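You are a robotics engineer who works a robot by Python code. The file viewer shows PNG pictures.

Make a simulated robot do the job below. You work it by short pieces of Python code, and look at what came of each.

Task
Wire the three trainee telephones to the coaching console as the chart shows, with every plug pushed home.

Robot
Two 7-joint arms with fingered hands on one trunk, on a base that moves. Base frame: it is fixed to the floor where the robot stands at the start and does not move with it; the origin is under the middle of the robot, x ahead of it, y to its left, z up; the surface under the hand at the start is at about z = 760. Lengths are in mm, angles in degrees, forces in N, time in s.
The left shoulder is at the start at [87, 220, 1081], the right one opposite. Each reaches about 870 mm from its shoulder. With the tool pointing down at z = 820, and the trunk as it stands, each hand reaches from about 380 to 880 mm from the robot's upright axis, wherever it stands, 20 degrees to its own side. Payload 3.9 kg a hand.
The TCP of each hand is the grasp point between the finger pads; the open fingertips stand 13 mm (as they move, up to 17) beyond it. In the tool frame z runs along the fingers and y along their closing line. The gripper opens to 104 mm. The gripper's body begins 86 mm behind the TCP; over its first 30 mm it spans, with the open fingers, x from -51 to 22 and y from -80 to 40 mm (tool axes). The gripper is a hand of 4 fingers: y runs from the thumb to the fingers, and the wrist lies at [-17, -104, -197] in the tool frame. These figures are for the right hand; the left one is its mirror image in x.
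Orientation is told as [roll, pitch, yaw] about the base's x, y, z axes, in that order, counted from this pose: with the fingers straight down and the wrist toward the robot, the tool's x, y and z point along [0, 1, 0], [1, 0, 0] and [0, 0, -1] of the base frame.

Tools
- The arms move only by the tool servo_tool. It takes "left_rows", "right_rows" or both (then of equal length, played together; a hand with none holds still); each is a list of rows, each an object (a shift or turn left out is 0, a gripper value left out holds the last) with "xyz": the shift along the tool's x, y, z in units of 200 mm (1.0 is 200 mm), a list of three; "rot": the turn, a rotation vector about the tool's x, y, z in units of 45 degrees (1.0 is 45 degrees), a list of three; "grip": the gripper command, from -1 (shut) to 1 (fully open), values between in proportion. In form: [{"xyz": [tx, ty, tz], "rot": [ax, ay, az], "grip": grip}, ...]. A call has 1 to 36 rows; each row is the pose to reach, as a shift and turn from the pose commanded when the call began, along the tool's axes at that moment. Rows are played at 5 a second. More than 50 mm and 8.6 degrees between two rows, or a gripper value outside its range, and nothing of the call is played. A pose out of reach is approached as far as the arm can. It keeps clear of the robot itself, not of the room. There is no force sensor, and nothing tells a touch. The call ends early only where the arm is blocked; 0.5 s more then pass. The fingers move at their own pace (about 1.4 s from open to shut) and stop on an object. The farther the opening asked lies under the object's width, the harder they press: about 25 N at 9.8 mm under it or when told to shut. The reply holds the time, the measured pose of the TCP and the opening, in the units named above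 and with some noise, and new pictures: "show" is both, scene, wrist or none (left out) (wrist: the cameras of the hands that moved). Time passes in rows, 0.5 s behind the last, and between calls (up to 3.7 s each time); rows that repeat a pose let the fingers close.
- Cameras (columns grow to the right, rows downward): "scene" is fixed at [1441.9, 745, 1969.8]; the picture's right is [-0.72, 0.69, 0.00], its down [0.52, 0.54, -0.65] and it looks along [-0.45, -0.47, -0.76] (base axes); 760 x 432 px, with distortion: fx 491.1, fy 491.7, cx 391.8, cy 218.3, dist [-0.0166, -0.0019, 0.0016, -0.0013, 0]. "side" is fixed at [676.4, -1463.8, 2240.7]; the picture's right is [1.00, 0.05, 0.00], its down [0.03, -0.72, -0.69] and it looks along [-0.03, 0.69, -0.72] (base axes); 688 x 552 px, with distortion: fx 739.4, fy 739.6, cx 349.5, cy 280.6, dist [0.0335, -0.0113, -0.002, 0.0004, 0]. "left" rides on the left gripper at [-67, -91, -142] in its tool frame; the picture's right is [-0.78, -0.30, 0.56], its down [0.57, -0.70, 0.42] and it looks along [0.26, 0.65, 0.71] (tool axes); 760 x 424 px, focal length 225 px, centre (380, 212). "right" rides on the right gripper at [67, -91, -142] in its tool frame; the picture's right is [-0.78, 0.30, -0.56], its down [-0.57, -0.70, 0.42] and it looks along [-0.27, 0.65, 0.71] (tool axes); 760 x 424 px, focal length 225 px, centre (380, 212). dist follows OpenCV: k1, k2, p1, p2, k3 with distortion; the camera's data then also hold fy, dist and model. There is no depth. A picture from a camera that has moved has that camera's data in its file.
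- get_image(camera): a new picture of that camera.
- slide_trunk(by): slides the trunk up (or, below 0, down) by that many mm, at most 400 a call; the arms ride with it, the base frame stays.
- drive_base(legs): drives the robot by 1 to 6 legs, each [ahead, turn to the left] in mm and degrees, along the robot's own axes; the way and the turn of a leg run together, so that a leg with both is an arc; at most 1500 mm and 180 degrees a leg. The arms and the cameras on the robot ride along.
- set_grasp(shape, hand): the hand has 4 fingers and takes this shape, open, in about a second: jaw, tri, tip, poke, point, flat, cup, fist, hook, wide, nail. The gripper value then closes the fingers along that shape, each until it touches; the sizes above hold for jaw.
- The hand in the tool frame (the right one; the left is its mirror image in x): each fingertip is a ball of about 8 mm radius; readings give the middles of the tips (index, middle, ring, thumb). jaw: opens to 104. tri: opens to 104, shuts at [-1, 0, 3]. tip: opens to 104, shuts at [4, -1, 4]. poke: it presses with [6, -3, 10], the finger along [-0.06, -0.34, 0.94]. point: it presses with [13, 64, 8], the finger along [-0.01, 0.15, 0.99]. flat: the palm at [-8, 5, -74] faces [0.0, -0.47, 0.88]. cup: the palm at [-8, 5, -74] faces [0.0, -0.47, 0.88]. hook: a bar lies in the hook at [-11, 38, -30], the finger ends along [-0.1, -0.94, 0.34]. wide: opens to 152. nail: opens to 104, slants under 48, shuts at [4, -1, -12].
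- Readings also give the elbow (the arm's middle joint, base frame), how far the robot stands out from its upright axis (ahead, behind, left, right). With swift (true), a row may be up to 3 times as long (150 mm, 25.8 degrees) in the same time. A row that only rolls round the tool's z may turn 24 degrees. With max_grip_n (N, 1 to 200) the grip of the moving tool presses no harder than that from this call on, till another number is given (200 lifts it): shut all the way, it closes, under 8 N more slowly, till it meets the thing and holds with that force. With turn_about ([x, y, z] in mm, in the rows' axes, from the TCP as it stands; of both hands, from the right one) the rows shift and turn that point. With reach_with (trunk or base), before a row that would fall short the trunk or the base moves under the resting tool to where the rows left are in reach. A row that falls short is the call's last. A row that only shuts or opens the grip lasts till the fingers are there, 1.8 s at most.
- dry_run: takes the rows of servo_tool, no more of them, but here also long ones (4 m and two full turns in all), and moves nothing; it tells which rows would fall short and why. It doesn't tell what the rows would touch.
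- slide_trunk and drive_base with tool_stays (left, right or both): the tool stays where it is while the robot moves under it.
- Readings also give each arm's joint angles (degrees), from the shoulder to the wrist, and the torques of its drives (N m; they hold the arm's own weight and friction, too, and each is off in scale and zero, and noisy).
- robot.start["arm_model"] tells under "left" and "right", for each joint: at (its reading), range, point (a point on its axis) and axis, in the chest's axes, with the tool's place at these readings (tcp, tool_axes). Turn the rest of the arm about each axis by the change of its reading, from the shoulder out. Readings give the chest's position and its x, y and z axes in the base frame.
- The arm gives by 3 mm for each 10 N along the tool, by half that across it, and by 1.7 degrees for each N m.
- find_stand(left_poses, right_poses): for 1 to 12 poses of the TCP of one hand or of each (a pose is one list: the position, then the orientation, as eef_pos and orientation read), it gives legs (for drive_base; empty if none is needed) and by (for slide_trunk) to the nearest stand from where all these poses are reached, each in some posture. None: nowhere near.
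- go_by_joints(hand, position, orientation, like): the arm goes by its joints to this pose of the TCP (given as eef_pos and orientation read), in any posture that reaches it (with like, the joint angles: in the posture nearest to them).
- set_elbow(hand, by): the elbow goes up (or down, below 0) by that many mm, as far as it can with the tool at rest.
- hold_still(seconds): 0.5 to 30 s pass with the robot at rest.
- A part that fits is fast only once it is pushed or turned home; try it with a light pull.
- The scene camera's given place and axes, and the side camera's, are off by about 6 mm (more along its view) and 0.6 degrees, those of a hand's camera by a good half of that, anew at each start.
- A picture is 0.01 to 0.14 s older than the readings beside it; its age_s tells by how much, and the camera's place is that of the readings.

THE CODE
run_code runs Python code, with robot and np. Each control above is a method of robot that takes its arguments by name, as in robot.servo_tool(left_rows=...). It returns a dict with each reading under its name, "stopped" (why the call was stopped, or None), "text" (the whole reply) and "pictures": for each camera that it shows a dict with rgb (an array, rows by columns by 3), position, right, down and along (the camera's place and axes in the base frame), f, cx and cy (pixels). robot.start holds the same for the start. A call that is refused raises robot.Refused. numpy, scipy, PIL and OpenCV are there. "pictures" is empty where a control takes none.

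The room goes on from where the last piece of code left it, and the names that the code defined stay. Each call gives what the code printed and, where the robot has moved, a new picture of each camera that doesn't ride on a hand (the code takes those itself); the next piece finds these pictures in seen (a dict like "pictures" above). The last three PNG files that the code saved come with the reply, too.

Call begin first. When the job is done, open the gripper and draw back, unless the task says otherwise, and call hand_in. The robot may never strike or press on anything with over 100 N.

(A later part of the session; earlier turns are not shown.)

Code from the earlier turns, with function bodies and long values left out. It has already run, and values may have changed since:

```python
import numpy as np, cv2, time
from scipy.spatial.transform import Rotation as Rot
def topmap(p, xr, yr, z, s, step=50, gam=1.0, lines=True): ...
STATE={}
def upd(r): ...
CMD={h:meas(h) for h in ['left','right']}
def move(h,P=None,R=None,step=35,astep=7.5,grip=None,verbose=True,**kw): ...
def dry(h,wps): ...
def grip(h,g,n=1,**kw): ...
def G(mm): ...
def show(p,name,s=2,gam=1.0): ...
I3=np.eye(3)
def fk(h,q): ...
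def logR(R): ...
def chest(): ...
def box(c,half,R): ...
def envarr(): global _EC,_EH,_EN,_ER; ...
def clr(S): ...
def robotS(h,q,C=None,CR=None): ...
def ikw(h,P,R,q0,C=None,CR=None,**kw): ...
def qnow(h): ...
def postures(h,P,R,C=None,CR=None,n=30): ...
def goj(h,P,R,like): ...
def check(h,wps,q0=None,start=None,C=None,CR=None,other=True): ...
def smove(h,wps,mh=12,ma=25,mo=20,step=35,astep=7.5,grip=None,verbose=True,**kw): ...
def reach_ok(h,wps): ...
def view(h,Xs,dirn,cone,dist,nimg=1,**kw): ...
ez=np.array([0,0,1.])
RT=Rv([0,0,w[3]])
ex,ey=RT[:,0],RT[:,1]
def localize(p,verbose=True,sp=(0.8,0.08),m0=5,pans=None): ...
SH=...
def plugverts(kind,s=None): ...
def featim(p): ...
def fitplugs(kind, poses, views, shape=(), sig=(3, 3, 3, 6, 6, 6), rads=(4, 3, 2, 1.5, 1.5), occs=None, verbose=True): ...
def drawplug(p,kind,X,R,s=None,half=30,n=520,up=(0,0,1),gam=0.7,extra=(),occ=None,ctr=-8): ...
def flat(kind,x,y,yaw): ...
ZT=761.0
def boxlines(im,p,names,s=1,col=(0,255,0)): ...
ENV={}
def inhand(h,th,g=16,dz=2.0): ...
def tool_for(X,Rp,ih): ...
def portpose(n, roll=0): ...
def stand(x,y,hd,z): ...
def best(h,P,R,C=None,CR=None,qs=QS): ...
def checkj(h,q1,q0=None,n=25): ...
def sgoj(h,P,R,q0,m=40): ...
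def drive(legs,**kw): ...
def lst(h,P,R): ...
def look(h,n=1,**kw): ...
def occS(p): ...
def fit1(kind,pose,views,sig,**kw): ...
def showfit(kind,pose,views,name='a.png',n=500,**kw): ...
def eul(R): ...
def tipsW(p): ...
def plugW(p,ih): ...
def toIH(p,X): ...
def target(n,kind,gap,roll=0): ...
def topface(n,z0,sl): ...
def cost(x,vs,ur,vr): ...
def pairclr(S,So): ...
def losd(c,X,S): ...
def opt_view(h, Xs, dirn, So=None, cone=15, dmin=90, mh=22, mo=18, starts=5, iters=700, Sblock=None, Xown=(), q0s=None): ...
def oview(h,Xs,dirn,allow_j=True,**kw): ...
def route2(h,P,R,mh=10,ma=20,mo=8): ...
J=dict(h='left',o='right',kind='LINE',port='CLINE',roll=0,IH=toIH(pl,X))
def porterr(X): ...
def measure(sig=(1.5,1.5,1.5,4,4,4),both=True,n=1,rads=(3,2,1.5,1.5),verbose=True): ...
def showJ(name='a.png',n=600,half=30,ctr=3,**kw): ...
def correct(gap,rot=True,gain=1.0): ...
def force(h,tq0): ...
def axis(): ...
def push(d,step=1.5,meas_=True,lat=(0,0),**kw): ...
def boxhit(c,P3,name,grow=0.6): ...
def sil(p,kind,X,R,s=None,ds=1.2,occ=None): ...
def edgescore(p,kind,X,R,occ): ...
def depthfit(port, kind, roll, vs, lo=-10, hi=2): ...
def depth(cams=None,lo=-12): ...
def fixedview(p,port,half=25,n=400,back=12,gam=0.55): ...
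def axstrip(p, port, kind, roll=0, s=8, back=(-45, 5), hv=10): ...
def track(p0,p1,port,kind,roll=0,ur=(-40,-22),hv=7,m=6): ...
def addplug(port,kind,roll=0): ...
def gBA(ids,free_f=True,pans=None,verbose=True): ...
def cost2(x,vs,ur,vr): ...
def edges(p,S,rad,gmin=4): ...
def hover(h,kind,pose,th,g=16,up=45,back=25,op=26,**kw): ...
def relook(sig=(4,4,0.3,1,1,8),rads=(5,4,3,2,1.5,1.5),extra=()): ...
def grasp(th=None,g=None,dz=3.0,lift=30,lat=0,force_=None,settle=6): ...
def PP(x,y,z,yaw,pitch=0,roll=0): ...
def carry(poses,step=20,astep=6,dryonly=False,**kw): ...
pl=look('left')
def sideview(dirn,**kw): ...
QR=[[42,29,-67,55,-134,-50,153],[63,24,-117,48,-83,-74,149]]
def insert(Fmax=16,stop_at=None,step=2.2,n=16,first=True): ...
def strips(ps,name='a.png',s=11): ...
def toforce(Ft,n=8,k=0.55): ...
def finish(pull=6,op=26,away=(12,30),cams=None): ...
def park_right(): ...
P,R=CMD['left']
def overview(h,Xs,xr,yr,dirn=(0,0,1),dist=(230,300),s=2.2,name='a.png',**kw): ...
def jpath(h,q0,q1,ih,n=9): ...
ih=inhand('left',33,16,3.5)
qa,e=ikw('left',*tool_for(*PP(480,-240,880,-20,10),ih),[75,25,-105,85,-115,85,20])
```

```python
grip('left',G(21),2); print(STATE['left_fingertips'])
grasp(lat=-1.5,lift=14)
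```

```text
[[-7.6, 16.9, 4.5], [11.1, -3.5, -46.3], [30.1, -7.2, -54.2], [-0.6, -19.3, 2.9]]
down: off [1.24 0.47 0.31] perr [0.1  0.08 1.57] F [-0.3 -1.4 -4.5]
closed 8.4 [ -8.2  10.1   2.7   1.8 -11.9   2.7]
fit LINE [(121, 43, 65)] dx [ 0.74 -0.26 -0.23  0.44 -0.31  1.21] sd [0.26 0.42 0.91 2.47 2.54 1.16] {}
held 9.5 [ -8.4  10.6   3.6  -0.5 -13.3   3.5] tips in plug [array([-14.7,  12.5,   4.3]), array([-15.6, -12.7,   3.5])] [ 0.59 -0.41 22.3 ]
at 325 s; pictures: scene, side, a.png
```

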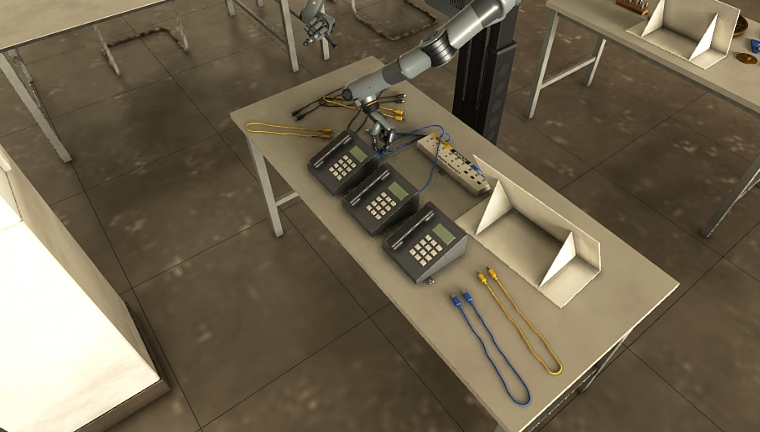

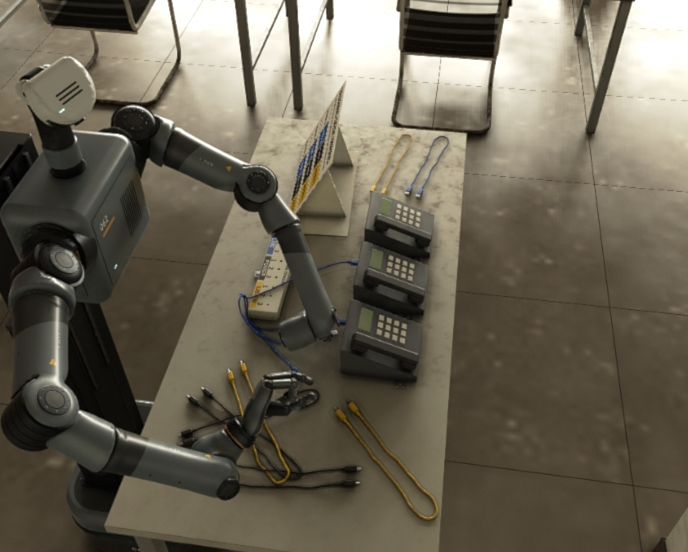

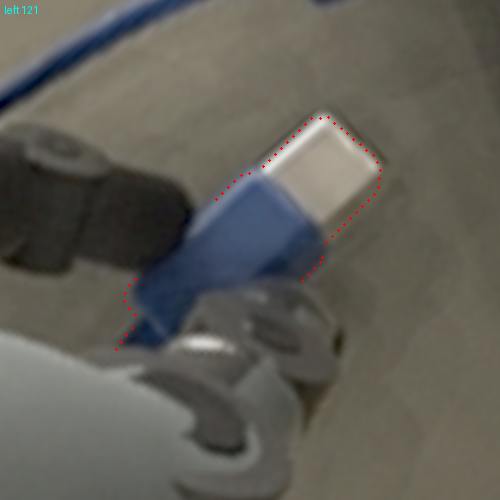

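```python
J.update(port='LINE1',roll=0)
carry([PP(555,-262,800,15),PP(520,-270,850,0),PP(470,-250,910,-20,10)],mh=2,step=15)
def jcarry(pose,like,m=30,dryonly=False):
    h=J['h']; P,R=tool_for(*pose,J['IH']); q,e=ikw(h,P,R,like); o=jpath(h,qnow(h),q,J['IH']); c=checkj(h,q)
    print(q.round(),e,c,[a[0].round().tolist() for a in o[::2]])
    if dryonly: return
    if e>1 or c[0][0]<m or c[1]<m: raise RuntimeError('jcarry')
    goj(h,P,R,q)
QC=[-5,103,-48,121,-127,-28,145]
jcarry(PP(440,-100,920,-186,80),QC)
print(STATE['left_fingertips'],STATE['left_finger_gap'])
carry([PP(445,60,880,-186,90),target('LINE1','LINE',20)],dryonly=True)
pl=look('left'); show(pl,'a.png',1.5)
```

```text
left at [450.9, -241.9, 918.6] [-22.0, 5.4, 84.9] err [-0.39  1.35  0.66] [0.07 0.07 0.21] q [89.8, 39.8, -107.7, 113.7, -113.8, 91.2, 16.5] gap 9.6
   clr (22.2, 1, 'bCLINE') (122.8, 9, 'hsC') now arm (297.4, 9, 'console')
[  -5.  108.  -45.  126. -117.  -26.  137.] 0.030187218016070983 ((67.9, 1, 'console'), 245, 150) [[470.0, -248.0, 911.0], [448.0, -276.0, 864.0], [464.0, -230.0, 856.0], [468.0, -146.0, 873.0], [440.0, -100.0, 920.0]]
Traceback (most recent call last):
  File "code74", line 11, in <module>
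    jcarry(PP(440,-100,920,-186,80),QC)
    ~~~~~~^^^^^^^^^^^^^^^^^^^^^^^^^^^^^
  File "code74", line 9, in jcarry
    goj(h,P,R,q)
    ~~~^^^^^^^^^
  File "code13", line 68, in goj
    r=upd(robot.go_by_joints(hand=h,position=list(map(float,P)),orientation=list(map(float,R2ori(R))),like=list(map(float,like))))
          ~~~~~~~~~~~~~~~~~~^^^^^^^^^^^^^^^^^^^^^^^^^^^^^^^^^^^^^^^^^^^^^^^^^^^^^^^^^^^^^^^^^^^^^^^^^^^^^^^^^^^^^^^^^^^^^^^^^^^^^
Refused: it found no way there; nothing moved
at 328 s; pictures: scene, side
```

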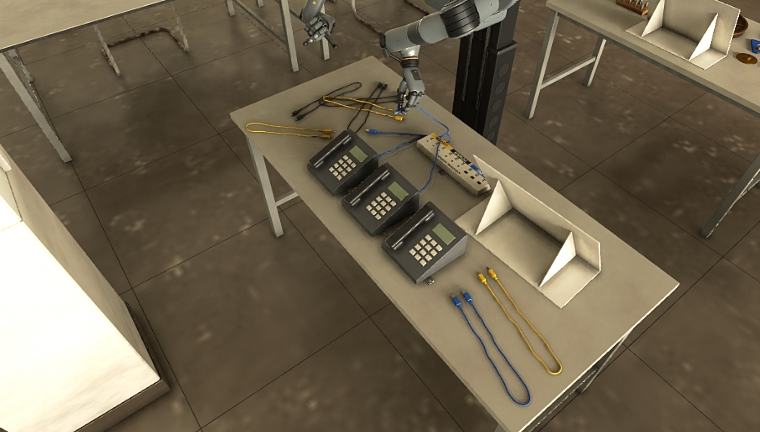

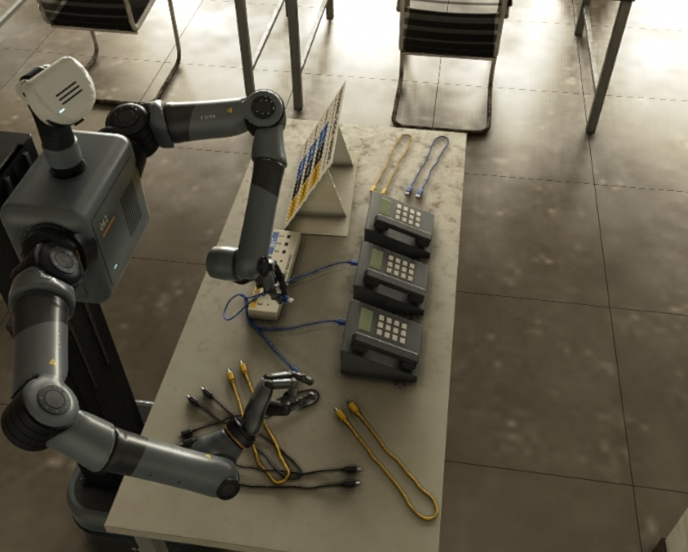

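```python
def jmove(h,P,R,like,nseg=3,m=30,dryonly=False,mo=None):
    P=np.array(P,float); q1,e=ikw(h,P,R,like); q0=qnow(h); C,CR=chest(); Pa=CMD[h][0]; segs=[]; qp=q0; mo=m if mo is None else mo
    if e>1: raise RuntimeError('jmove ik')
    for t in np.linspace(0,1,nseg+1)[1:]:
        qi=q0+(q1-q0)*t; Ri=CR@fk(h,qi)[1] if t<1 else R; Pi=Pa+(P-Pa)*t; q,e=ikw(h,Pi,Ri,qi,marg=5)
        if e>1:
            q=qi; Pi=C+CR@fk(h,qi)[0]
        c=checkj(h,q,qp); segs.append((Pi,Ri,q,c)); qp=q
    print('jmove',[(s[2].round().tolist(),s[3]) for s in segs])
    if dryonly: return
    if any(s[3][0][0]<m or s[3][1]<mo or s[3][2]<15 for s in segs): raise RuntimeError('jmove clearance')
    for Pi,Ri,q,c in segs: goj(h,Pi,Ri,q)
def jcarry(pose,like,**kw): jmove(J['h'],*tool_for(*pose,J['IH']),like,**kw)
jcarry(PP(440,-100,920,-186,80),QC)
print(STATE['left_fingertips'],STATE['left_finger_gap'])
carry([PP(445,60,880,-186,90),target('LINE1','LINE',20)],dryonly=True)
pl=look('left'); show(pl,'a.png',1.5)
```

```text
jmove [([60.0, 84.0, -86.0, 125.0, -101.0, 49.0, 40.0], ((96.7, 1, 'console'), 245, 150)), ([28.0, 102.0, -74.0, 130.0, -75.0, 3.0, 56.0], ((107.5, 1, 'console'), 399, 165)), ([-5.0, 108.0, -45.0, 126.0, -117.0, -26.0, 137.0], ((119.7, 0, 'console'), 419, 165))]
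goj left None [-0.31 -1.24 -0.26] [-0.05 -0.11  0.19] [58.4, 83.9, -83.8, 125.5, -101.0, 49.4, 39.7]
goj left None [ 0.07 -0.13 -0.48] [-0.11 -0.08  0.12] [25.6, 102.1, -71.6, 130.8, -71.9, 2.9, 53.5]
Traceback (most recent call last):
  File "code75", line 15, in <module>
    jcarry(PP(440,-100,920,-186,80),QC)
    ~~~~~~^^^^^^^^^^^^^^^^^^^^^^^^^^^^^
  File "code75", line 14, in jcarry
    def jcarry(pose,like,**kw): jmove(J['h'],*tool_for(*pose,J['IH']),like,**kw)
                                ~~~~~^^^^^^^^^^^^^^^^^^^^^^^^^^^^^^^^^^^^^^^^^^^
  File "code75", line 13, in jmove
    for Pi,Ri,q,c in segs: goj(h,Pi,Ri,q)
                           ~~~^^^^^^^^^^^
  File "code13", line 68, in goj
    r=upd(robot.go_by_joints(hand=h,position=list(map(float,P)),orientation=list(map(float,R2ori(R))),like=list(map(float,like))))
          ~~~~~~~~~~~~~~~~~~^^^^^^^^^^^^^^^^^^^^^^^^^^^^^^^^^^^^^^^^^^^^^^^^^^^^^^^^^^^^^^^^^^^^^^^^^^^^^^^^^^^^^^^^^^^^^^^^^^^^^
Refused: it found no way there; nothing moved
at 332 s; pictures: scene, side
```

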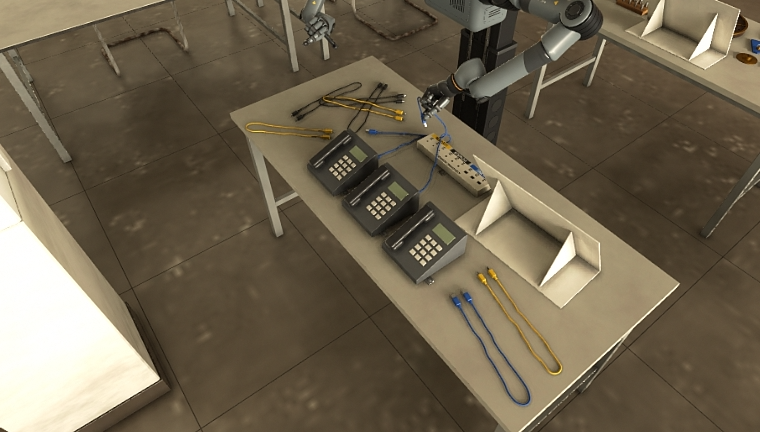

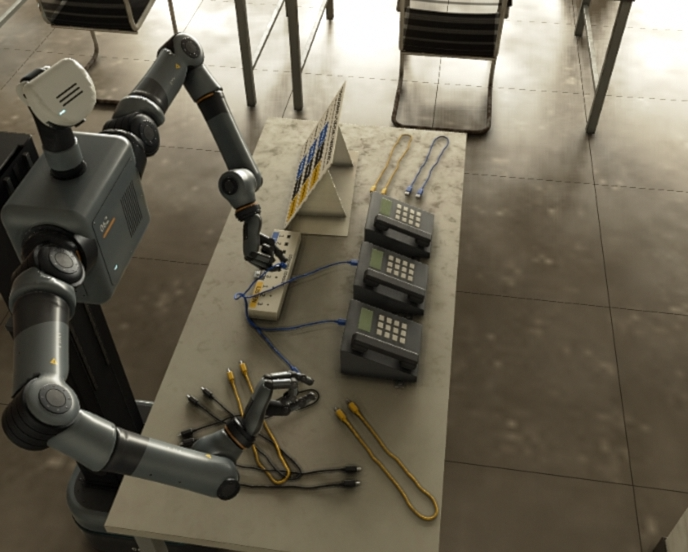

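```python
X=(CMD['left'][0]+CMD['left'][1]@J['IH'][0],CMD['left'][1]@J['IH'][1]); print(X[0],X[1][:,0],X[1][:,2])
for w in ([PP(440,-100,920,-186,80)],[PP(440,-100,920,-186,90),PP(445,60,880,-186,90),target('LINE1','LINE',20)],[PP(445,40,900,-186,90),target('LINE1','LINE',20)]):
    carry(w,dryonly=True); dry('left',[tool_for(*p,J['IH']) for p in w])
```

```text
[ 449.35 -137.94  915.48] [ 0.11  0.56 -0.82] [-0.86  0.46  0.2 ]
{'hand': (121.7, 0, 'console'), 'arm': (239.3, 9, 'chart'), 'marg': 13, 'ikerr': np.float64(0.3), 'other': 424, 'self': 169, 'q': array([-47.,  64.,  -4., 127., -38.,  15.,  24.])} True
every row is in reach
{'hand': (25.1, 9, 'chart'), 'arm': (146.6, 9, 'table'), 'marg': 14, 'ikerr': np.float64(0.2), 'other': 425, 'self': 168, 'q': array([-40.,  47.,   4.,  84., -29.,  57.,  -2.])} True
every row is in reach
{'hand': (25.1, 9, 'chart'), 'arm': (147.4, 9, 'table'), 'marg': 15, 'ikerr': np.float64(0.2), 'other': 438, 'self': 177, 'q': array([-40.,  50.,   2.,  84., -25.,  56.,  -4.])} True
every row is in reach
at 332 s; pictures: scene, side
```

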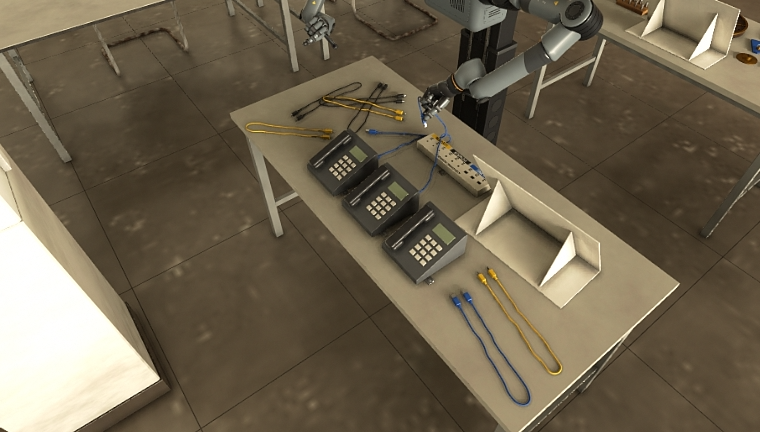

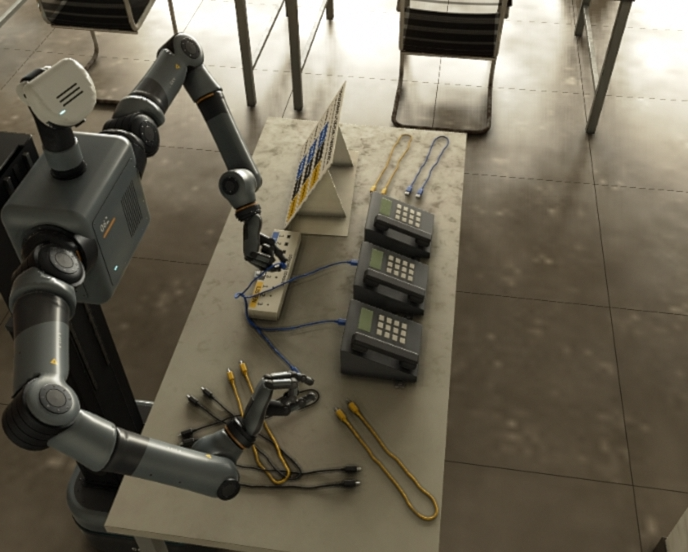

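```python
carry([PP(445,-60,900,-186,90)])
carry([PP(440,60,870,-186,90),target('LINE1','LINE',20)],step=15)
print(STATE['left_fingertips'],STATE['left_finger_gap'])
pl=look('left'); show(pl,'b.png',1.5)
X=fit1('LINE',plugW(pl,J['IH']),[pl],(2,1,0.7,2,3,6),rads=(4,3,2,1.5,1.5)); J['IH']=toIH(pl,X); J['X']=X;J['vs']=[pl]; print(porterr(X)); showJ()
```

```text
left at [439.9, -60.0, 920.9] [56.4, -13.7, -88.1] err [-0.76 -0.51 -0.07] [-0.28 -0.15 -0.2 ] q [-47.2, 49.4, -3.2, 116.9, -32.6, 28.5, 3.0] gap 10.2
   clr (114.7, 0, 'console') (214.4, 9, 'console') now arm (214.6, 9, 'console')
left at [426.4, 106.9, 846.5] [56.4, -13.7, -88.2] err [ 0.45  0.37 -0.17] [-0.28 -0.15 -0.23] q [-39.3, 50.2, 0.3, 82.7, -23.3, 56.4, -6.3] gap 10.4
   clr (25.1, 9, 'chart') (148.0, 9, 'table') now arm (146.7, 9, 'table')
[[-7.6, 11.0, 4.2], [11.3, -2.6, -57.6], [30.2, -3.9, -64.1], [1.7, -12.6, 1.9]] 10.4
loc 122 left {'con': 7, 'B': 10, 'C': 4} out 1 med 0.16 d [ 0.49  0.28  0.25  0.03 -0.03  0.01]
fit LINE [(122, 57, 63)] dx [-1.   -1.03 -0.43 -0.01 -0.13 -9.98] sd [0.18 0.27 0.63 1.72 2.33 0.98] {}
(array([-21.52,  -5.09,  -1.38]), array([ 0.12,  0.  , -9.96]))
at 338 s; pictures: scene, side, b.png, a.png
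```

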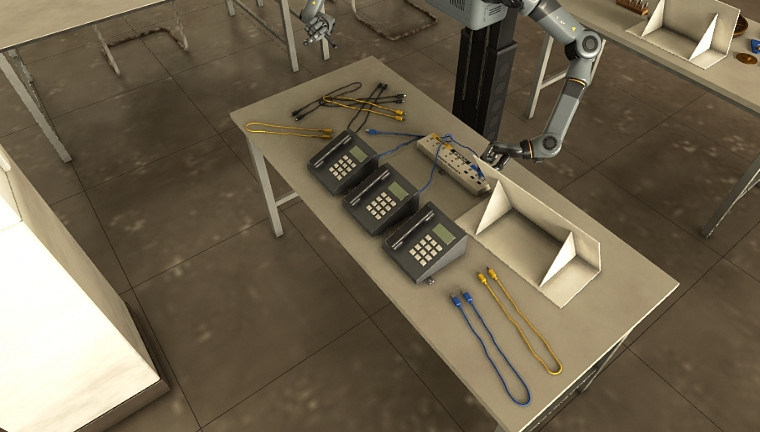

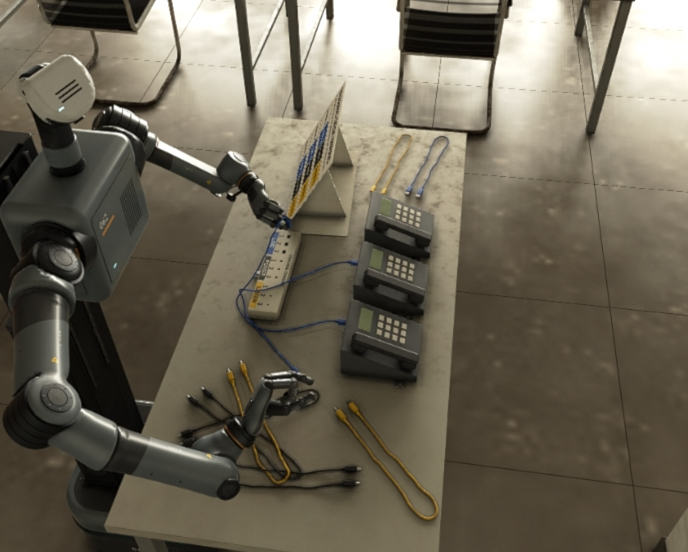

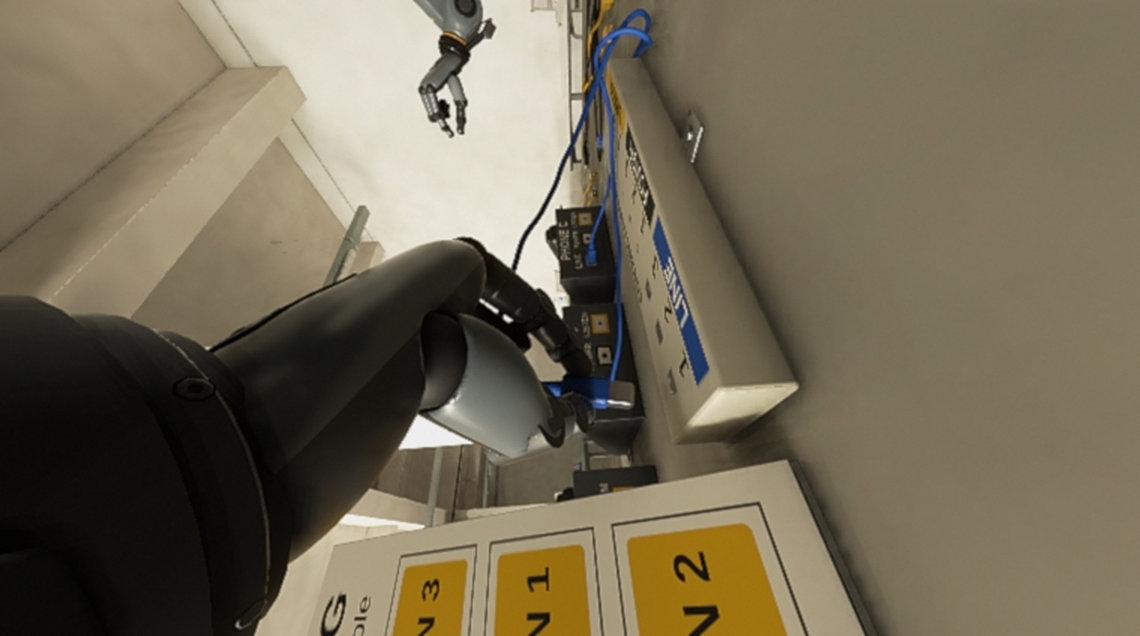

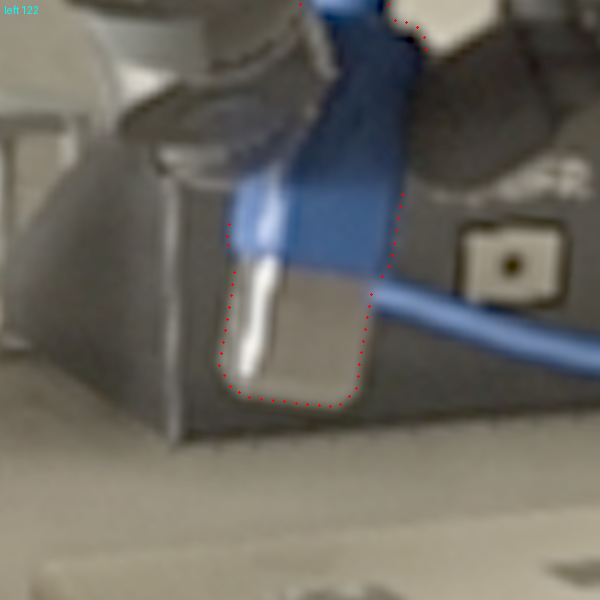

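```python
upd(robot.hold_still(seconds=5)); print(STATE['left_fingertips'][3])
def tmpbox(**kw):
    for k in [k for k in ENV if k.startswith('tmp')]: ENV.pop(k)
    for k,v in kw.items(): ENV['tmp'+k]=v
    envarr()
tmpbox(c=box([385,-60,820],[45,130,45],RT))
sideview([0.55,-0.75,0.5],q0s=QR,cone=20,starts=7)
tmpbox()
measure(sig=(1.5,1.5,1.5,3,4,5),rads=(4,3,2,1.5,1.5)); showJ(); show(J['vs'][1],'b.png',1.3)
```

```text
[1.7, -12.6, 1.9]
  cand 5.09 pen 0.0 L 282 ang 20 [ 448.   35. 1033.] [-94.  -5. 160.] [  93.  -11. -116.   45. -119.  -60.  138.]
loc 123 left {'con': 8, 'B': 8, 'C': 4} out 3 med 0.19 d [ 0.73 -0.42 -0.25  0.06 -0.01  0.02]
loc 124 right {'con': 5} out 0 med 0.14 d [ 0.77 -0.31 -0.37  0.01  0.01  0.  ]
fit LINE [(123, 63, 70), (124, 72, 113)] dx [ 0.28  0.37 -0.1   2.03  4.2   2.27] sd [0.09 0.09 0.08 0.89 0.27 0.34] {}
   TIP (in, y, z) [-21.19  -3.24  -3.41] ANG [ 2.5   4.01 -7.72] fingers [ -7.6  11.    4.2   3.  -11.4   2.6] perr [ 0.35 -0.03  0.73]
at 349 s; pictures: scene, side, a.png, b.png
```

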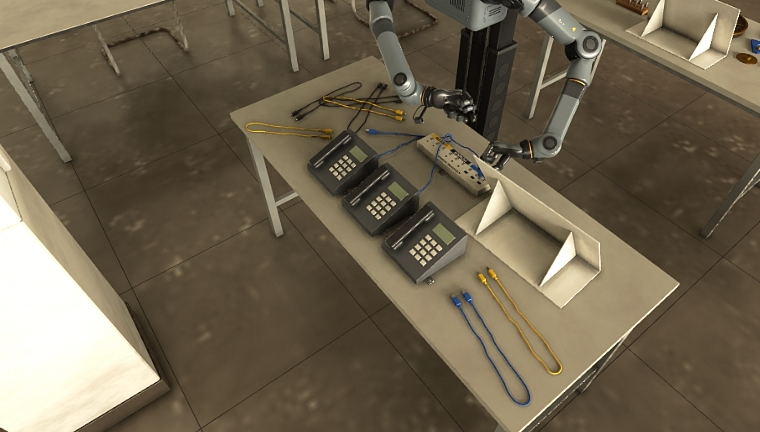

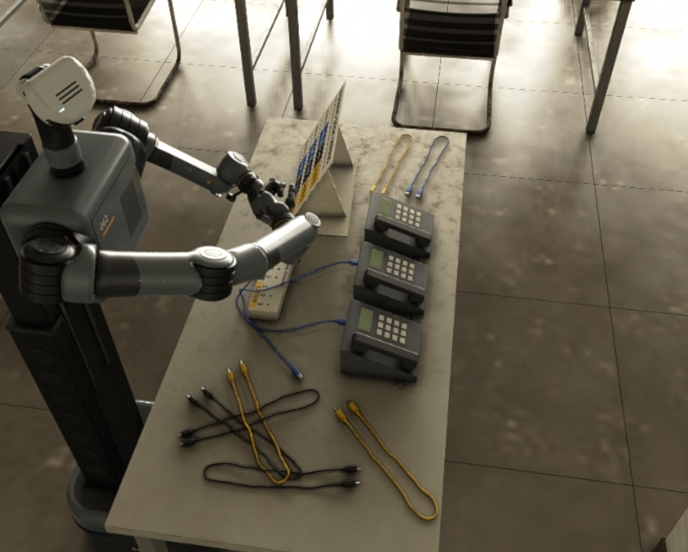

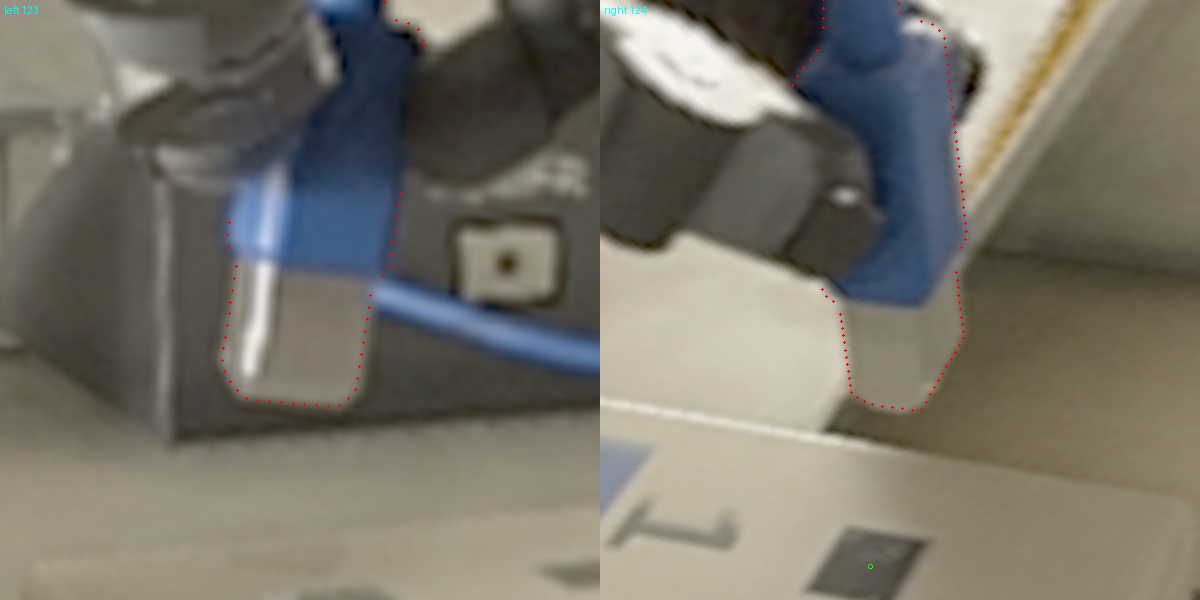

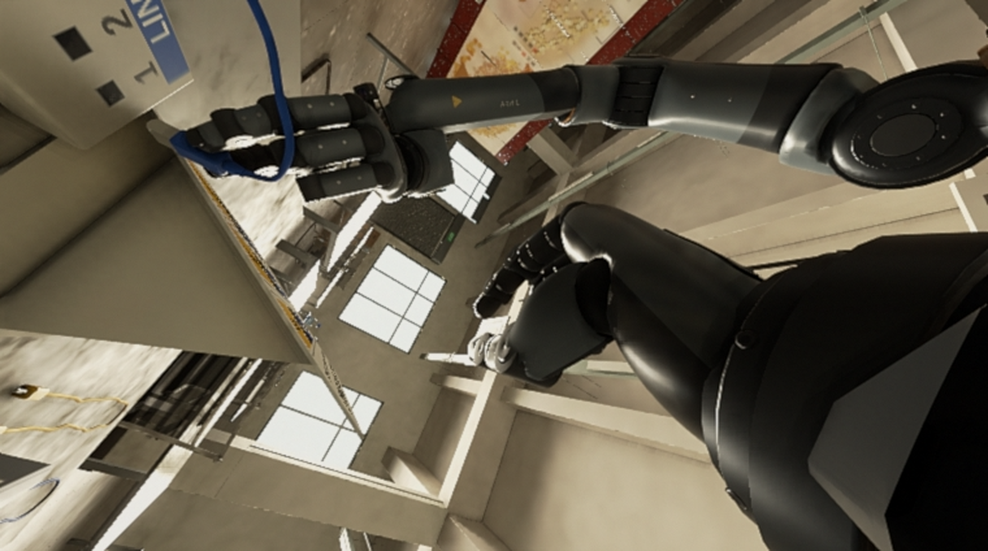

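```python
def correct(gap,rot=True,gain=1.0,mh=2):
    h=J['h']; X=J['X']; Xt,Rt=target(J['port'],J['kind'],gap,J['roll']); ln=SH[J['kind']]['ln']
    if J['kind']!='LINE': dR=Rot.from_rotvec(np.cross(X[1][:,0],Rt[:,0])*gain).as_matrix()
    else: dR=Rot.from_rotvec(logR(Rt@X[1].T)*gain).as_matrix()
    if not rot: dR=I3
    tip=X[0]+X[1][:,0]*ln; tt=Xt+Rt[:,0]*ln; Pc,Rc=CMD[h]; P,R=tt+dR@(Pc-tip),dR@Rc
    if rot:
        c=check(h,[(P,R),(P+Rt[:,0]*(gap+ln),R)]); print('   to home: clr',c['hand'],c['arm'],'other',c['other'],'marg',c['marg'])
        c=check(h,[(P,R)])
        if c['hand'][0]<mh or c['other']<3: raise RuntimeError('correct clearance')
    move(h,P,R,step=5,astep=2,verbose=False)
correct(8); measure(sig=(1.5,1.5,1.5,2,2,4),verbose=False); correct(3,gain=0.8); measure(sig=(1,1,1,1.5,1.5,2)); showJ()
```

```text
to home: clr (5.8, 8, 'console') (113.3, 9, 'table') other 105 marg 27
   TIP (in, y, z) [-7.81 -0.04 -1.08] ANG [ 3.1   0.52 -0.42] fingers [ -7.6  11.    4.2   3.  -11.4   2.6] perr [ 0.79 -1.37 -0.29]
   to home: clr (5.9, 8, 'console') (114.0, 9, 'table') other 113 marg 28
loc 127 left {'con': 3, 'A': 3, 'B': 8, 'C': 6} out 2 med 0.24 d [-0.16  0.03 -0.32  0.02  0.01  0.03]
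loc 128 right {'con': 4} out 0 med 0.11 d [ 0.18 -0.73 -0.16  0.04 -0.   -0.01]
fit LINE [(127, 42, 69), (128, 76, 126)] dx [ 0.21 -0.07  0.16  1.36  0.54 -0.26] sd [0.13 0.09 0.07 0.77 0.28 0.35] {}
   TIP (in, y, z) [-3.11 -0.33  0.76] ANG [ 2.18  0.67 -0.22] fingers [ -7.6  11.    4.2   3.  -11.4   2.6] perr [0.18 0.56 0.78]
at 352 s; pictures: scene, side, a.png
```

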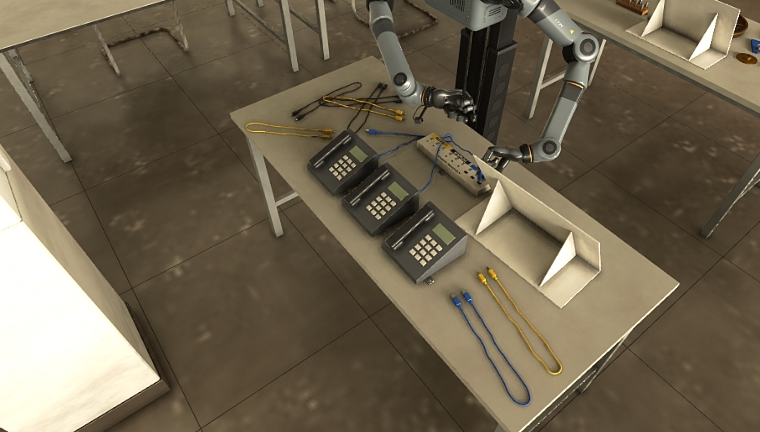

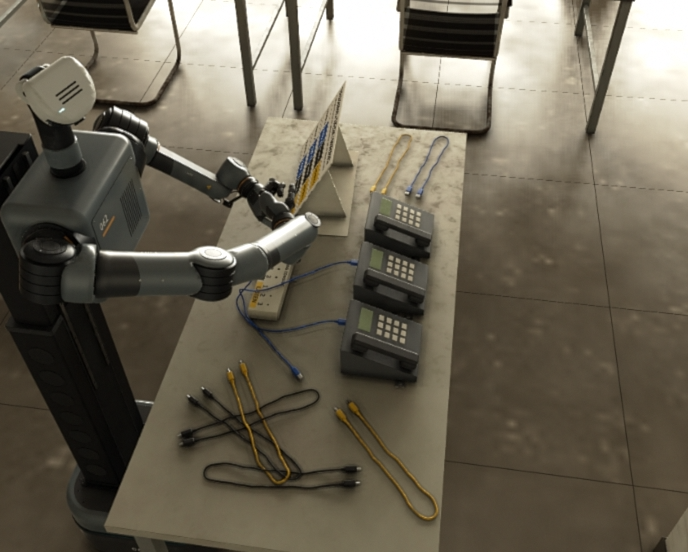

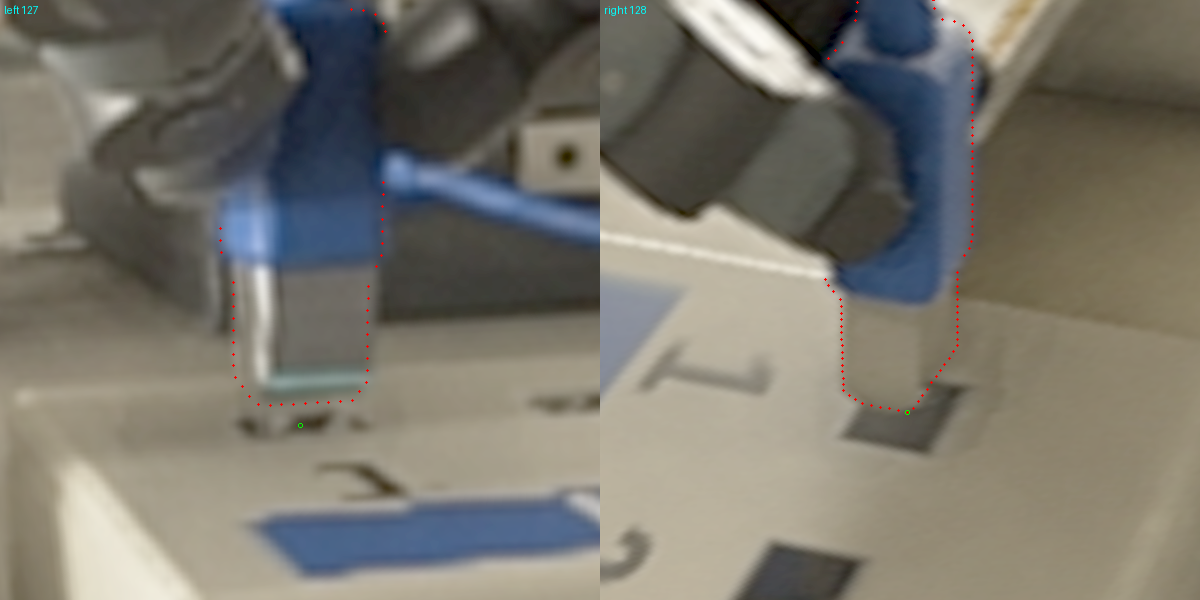

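```python
print(insert(Fmax=15)); pr=look('right',verbose=False); strips([J['vs'][0],pr])
```

```text
adv 2.2 F [-0.2 -0.7  0.1] rigid [ 1.3 -0.2 -0.5] fit [ 1.3 -0.  -0.5] [ 2.2  0.7 -0. ] thumb [3.0, -11.4, 2.6] 9.7
adv 4.4 F [ 1.5 -0.1 -0.3] rigid [ 2.8  0.3 -0.4] fit [ 2.6  0.3 -0.4] [ 2.1  0.7 -0.5] thumb [3.0, -11.4, 2.6] 9.7
adv 6.6 F [ 1.6 -2.6 -1. ] rigid [ 5.5  1.1 -0. ] fit [ 3.8 -0.3 -0.1] [ 2.2  0.9 -3.8] thumb [4.1, -10.4, 2.0] 8.0
adv 8.8 F [ 4.  -2.7 -0.1] rigid [6.3 1.7 0.1] fit [ 4.1 -0.4 -0. ] [ 2.1  1.2 -5.8] thumb [4.1, -10.4, 2.0] 7.9
adv 11.0 F [ 4.5 -0.9 -0.7] rigid [8.7 1.4 0.5] fit [ 6.7 -0.7  0.3] [ 2.1  1.2 -5.7] thumb [3.4, -9.5, 1.5] 8.3
adv 13.2 F [ 6.9 -1.  -1.2] rigid [9.6 1.2 0.3] fit [ 7.5 -0.8  0.1] [ 2.2  1.4 -5.7] thumb [3.4, -9.5, 1.5] 8.3
adv 15.4 F [ 9.2 -0.5 -1.3] rigid [10.2  0.8  0.1] fit [ 8.1 -0.7 -0. ] [ 2.2  1.4 -4.9] thumb [3.4, -9.5, 1.5] 8.4
adv 17.6 F [12.4 -0.3 -2.1] rigid [11.1  0.8 -0.1] fit [ 8.8 -0.5 -0.2] [ 2.3  1.5 -4.5] thumb [3.4, -9.5, 1.5] 8.4
adv 19.8 F [15.5  0.3 -2.5] rigid [11.8  0.5  0. ] fit [ 9.3 -0.7 -0.2] [ 2.3  1.7 -4.4] thumb [1.7, -10.5, 2.5] 8.3
False
at 364 s; pictures: scene, side, a.png
```

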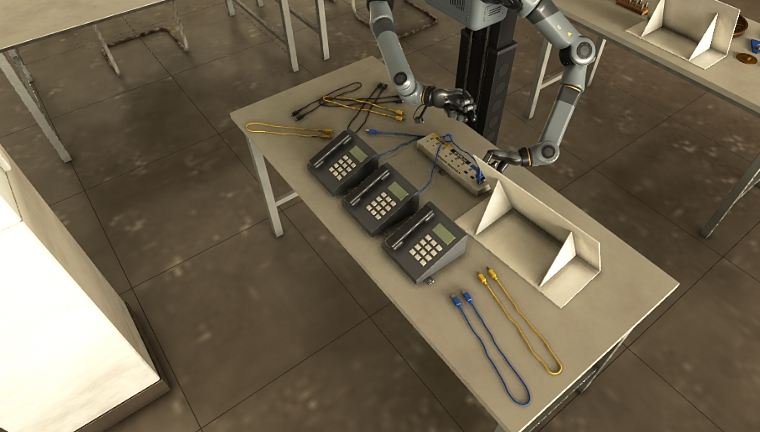

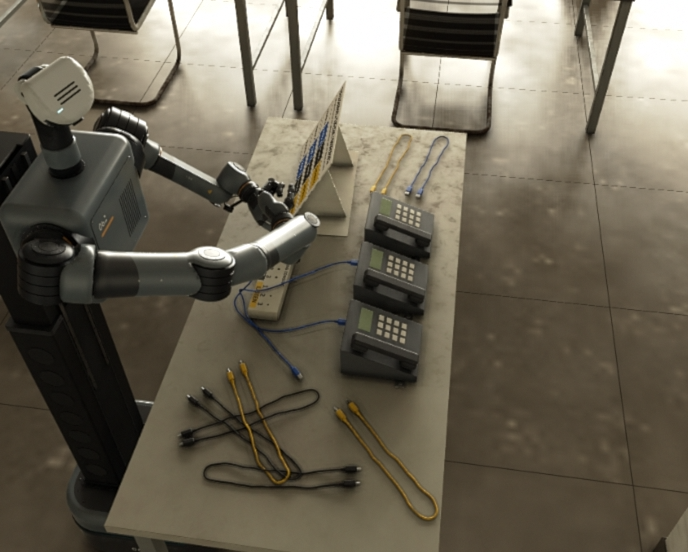

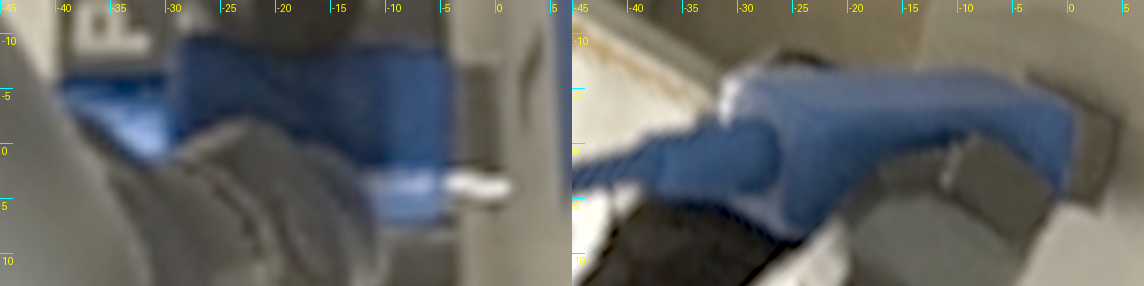

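```python
move('left',CMD['left'][0]+axis()@[0,-1.5,0.5],step=0.7,verbose=False)
print(insert(Fmax=17,first=False,n=3,step=1.5)); pr=look('right',verbose=False); strips([J['vs'][0],pr])
```

```text
adv 21.3 F [11.7 -0.2 -0.1] rigid [14.8 -1.6 -0.2] fit [11.7 -0.8 -0.1] [ 2.4  1.2 -0.6] thumb [0.8, -10.9, 2.3] 8.3
adv 22.8 F [15.8  0.3  0.4] rigid [15.3 -1.4 -0.2] fit [12.1 -0.1 -0.1] [2.4 1.3 0.5] thumb [0.8, -10.9, 2.3] 8.3
adv 24.3 F [17.3  0.5 -0.6] rigid [15.8 -1.   0. ] fit [12.5  0.2  0. ] [2.4 1.4 0.7] thumb [0.8, -10.9, 2.3] 8.3
True
at 369 s; pictures: scene, side, a.png
```

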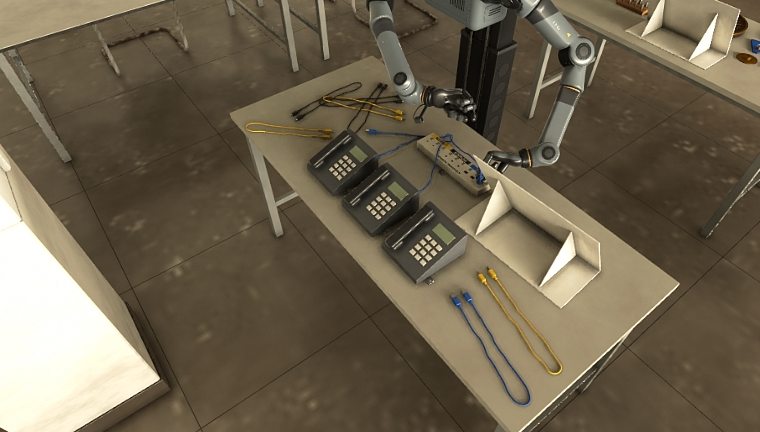

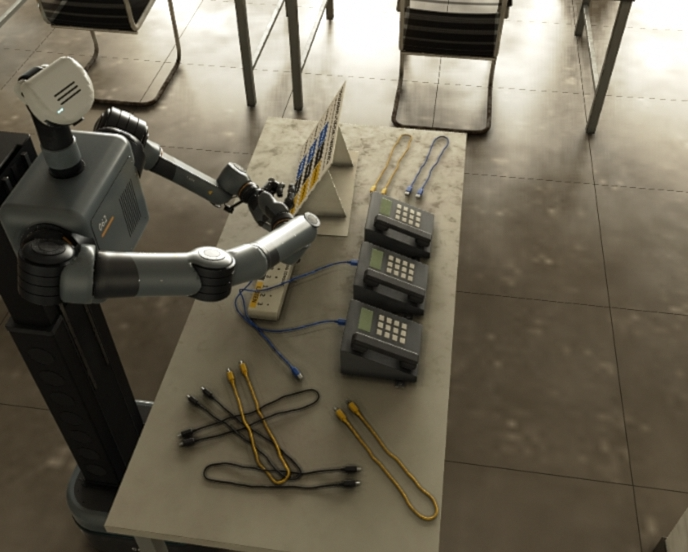

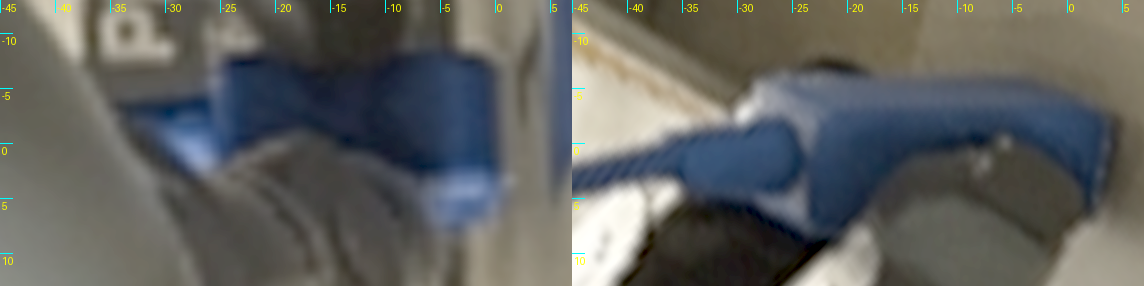

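```python
finish(away=(8,35),op=24)
P,R=CMD['left']; smove('left',(P-ex*50+ez*25+ey*10,R),verbose=False)
pr=look('right',verbose=False); show(pr,'b.png',1.2)
```

```text
pull [-6.8 -0.2  2.7] moved [(np.float64(0.125), 0.99), (np.float64(-0.25), 0.99)]
fit LINE [(147, 22, 29), (148, 101, 111)] dx [ 0.28 -0.26  0.39 -2.15 -0.2  -0.19] sd [0.2  0.13 0.07 0.56 0.32 0.68] {}
SEATED gap -0.22 (array([12.78, -0.34,  0.48]), array([-2.15, -0.2 , -0.19]))
at 379 s; pictures: scene, side, a.png, b.png
```

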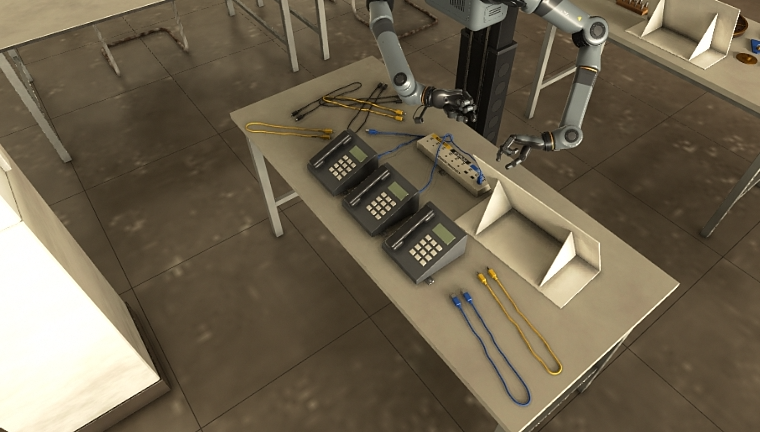

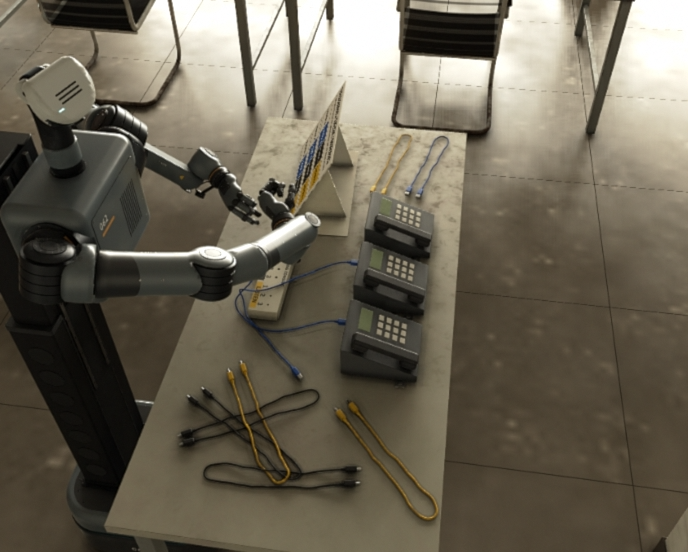

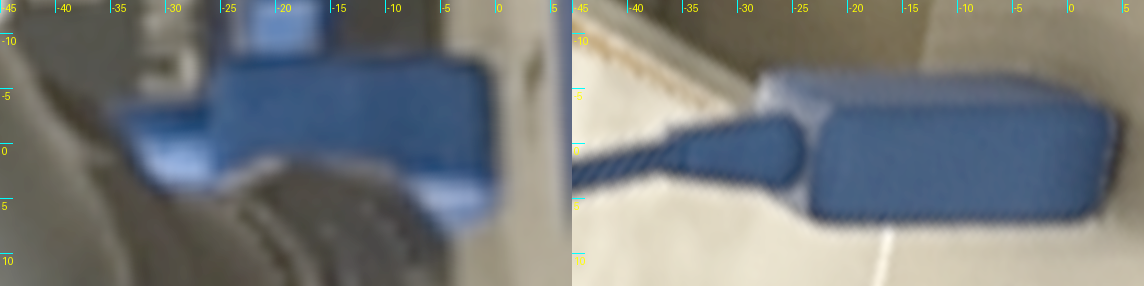

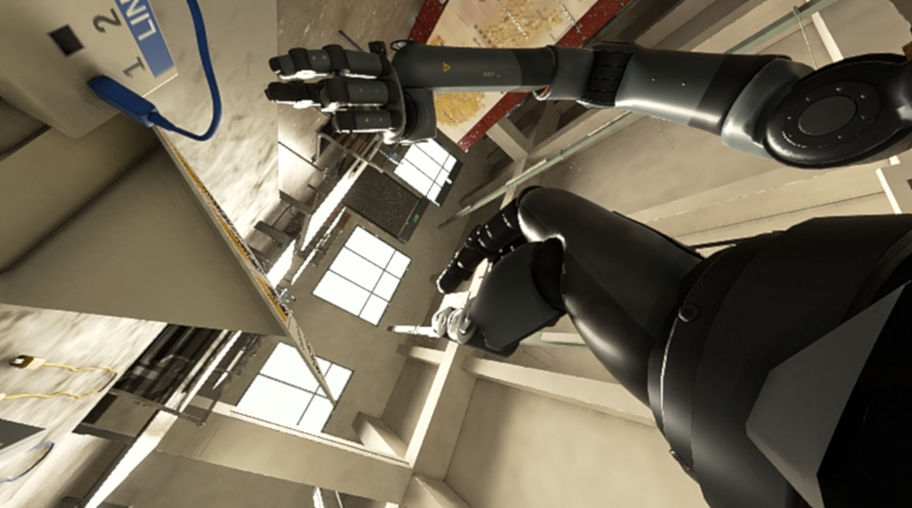

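```python
P,R=CMD['right']; smove('right',(P+[-20,-150,40],R),verbose=False)
def topview(h,Xs,xr,yr,dirn=(0,0,1),dmin=220,s=2.2,name='a.png',mh=60,cone=15,**kw):
    Xs=np.array(Xs,float)
    if not oview(h,Xs,dirn,dmin=dmin,mh=mh,cone=cone,**kw): return
    p=look(h); topmap(p,xr,yr,ZT+5,s,50,gam=0.65,lines=False).save(name); return p
p=topview('right',[[320,-120,770],[560,-230,770],[560,0,780],[420,60,800],[480,-370,765]],(240,660),(-450,150),mh=70)
```

```text
cand 5.24 pen 0.0 L 362 ang 9 [ 559. -135. 1006.] [-26.  19.  79.] [  69.   -3.  -51.   63. -140.   77.  151.]
loc 150 right {'con': 30, 'B': 3, 'C': 18, 'tC': 4} out 0 med 0.08 d [ 0.14  0.03 -0.08 -0.01 -0.03 -0.09]
at 384 s; pictures: scene, side, a.png
```

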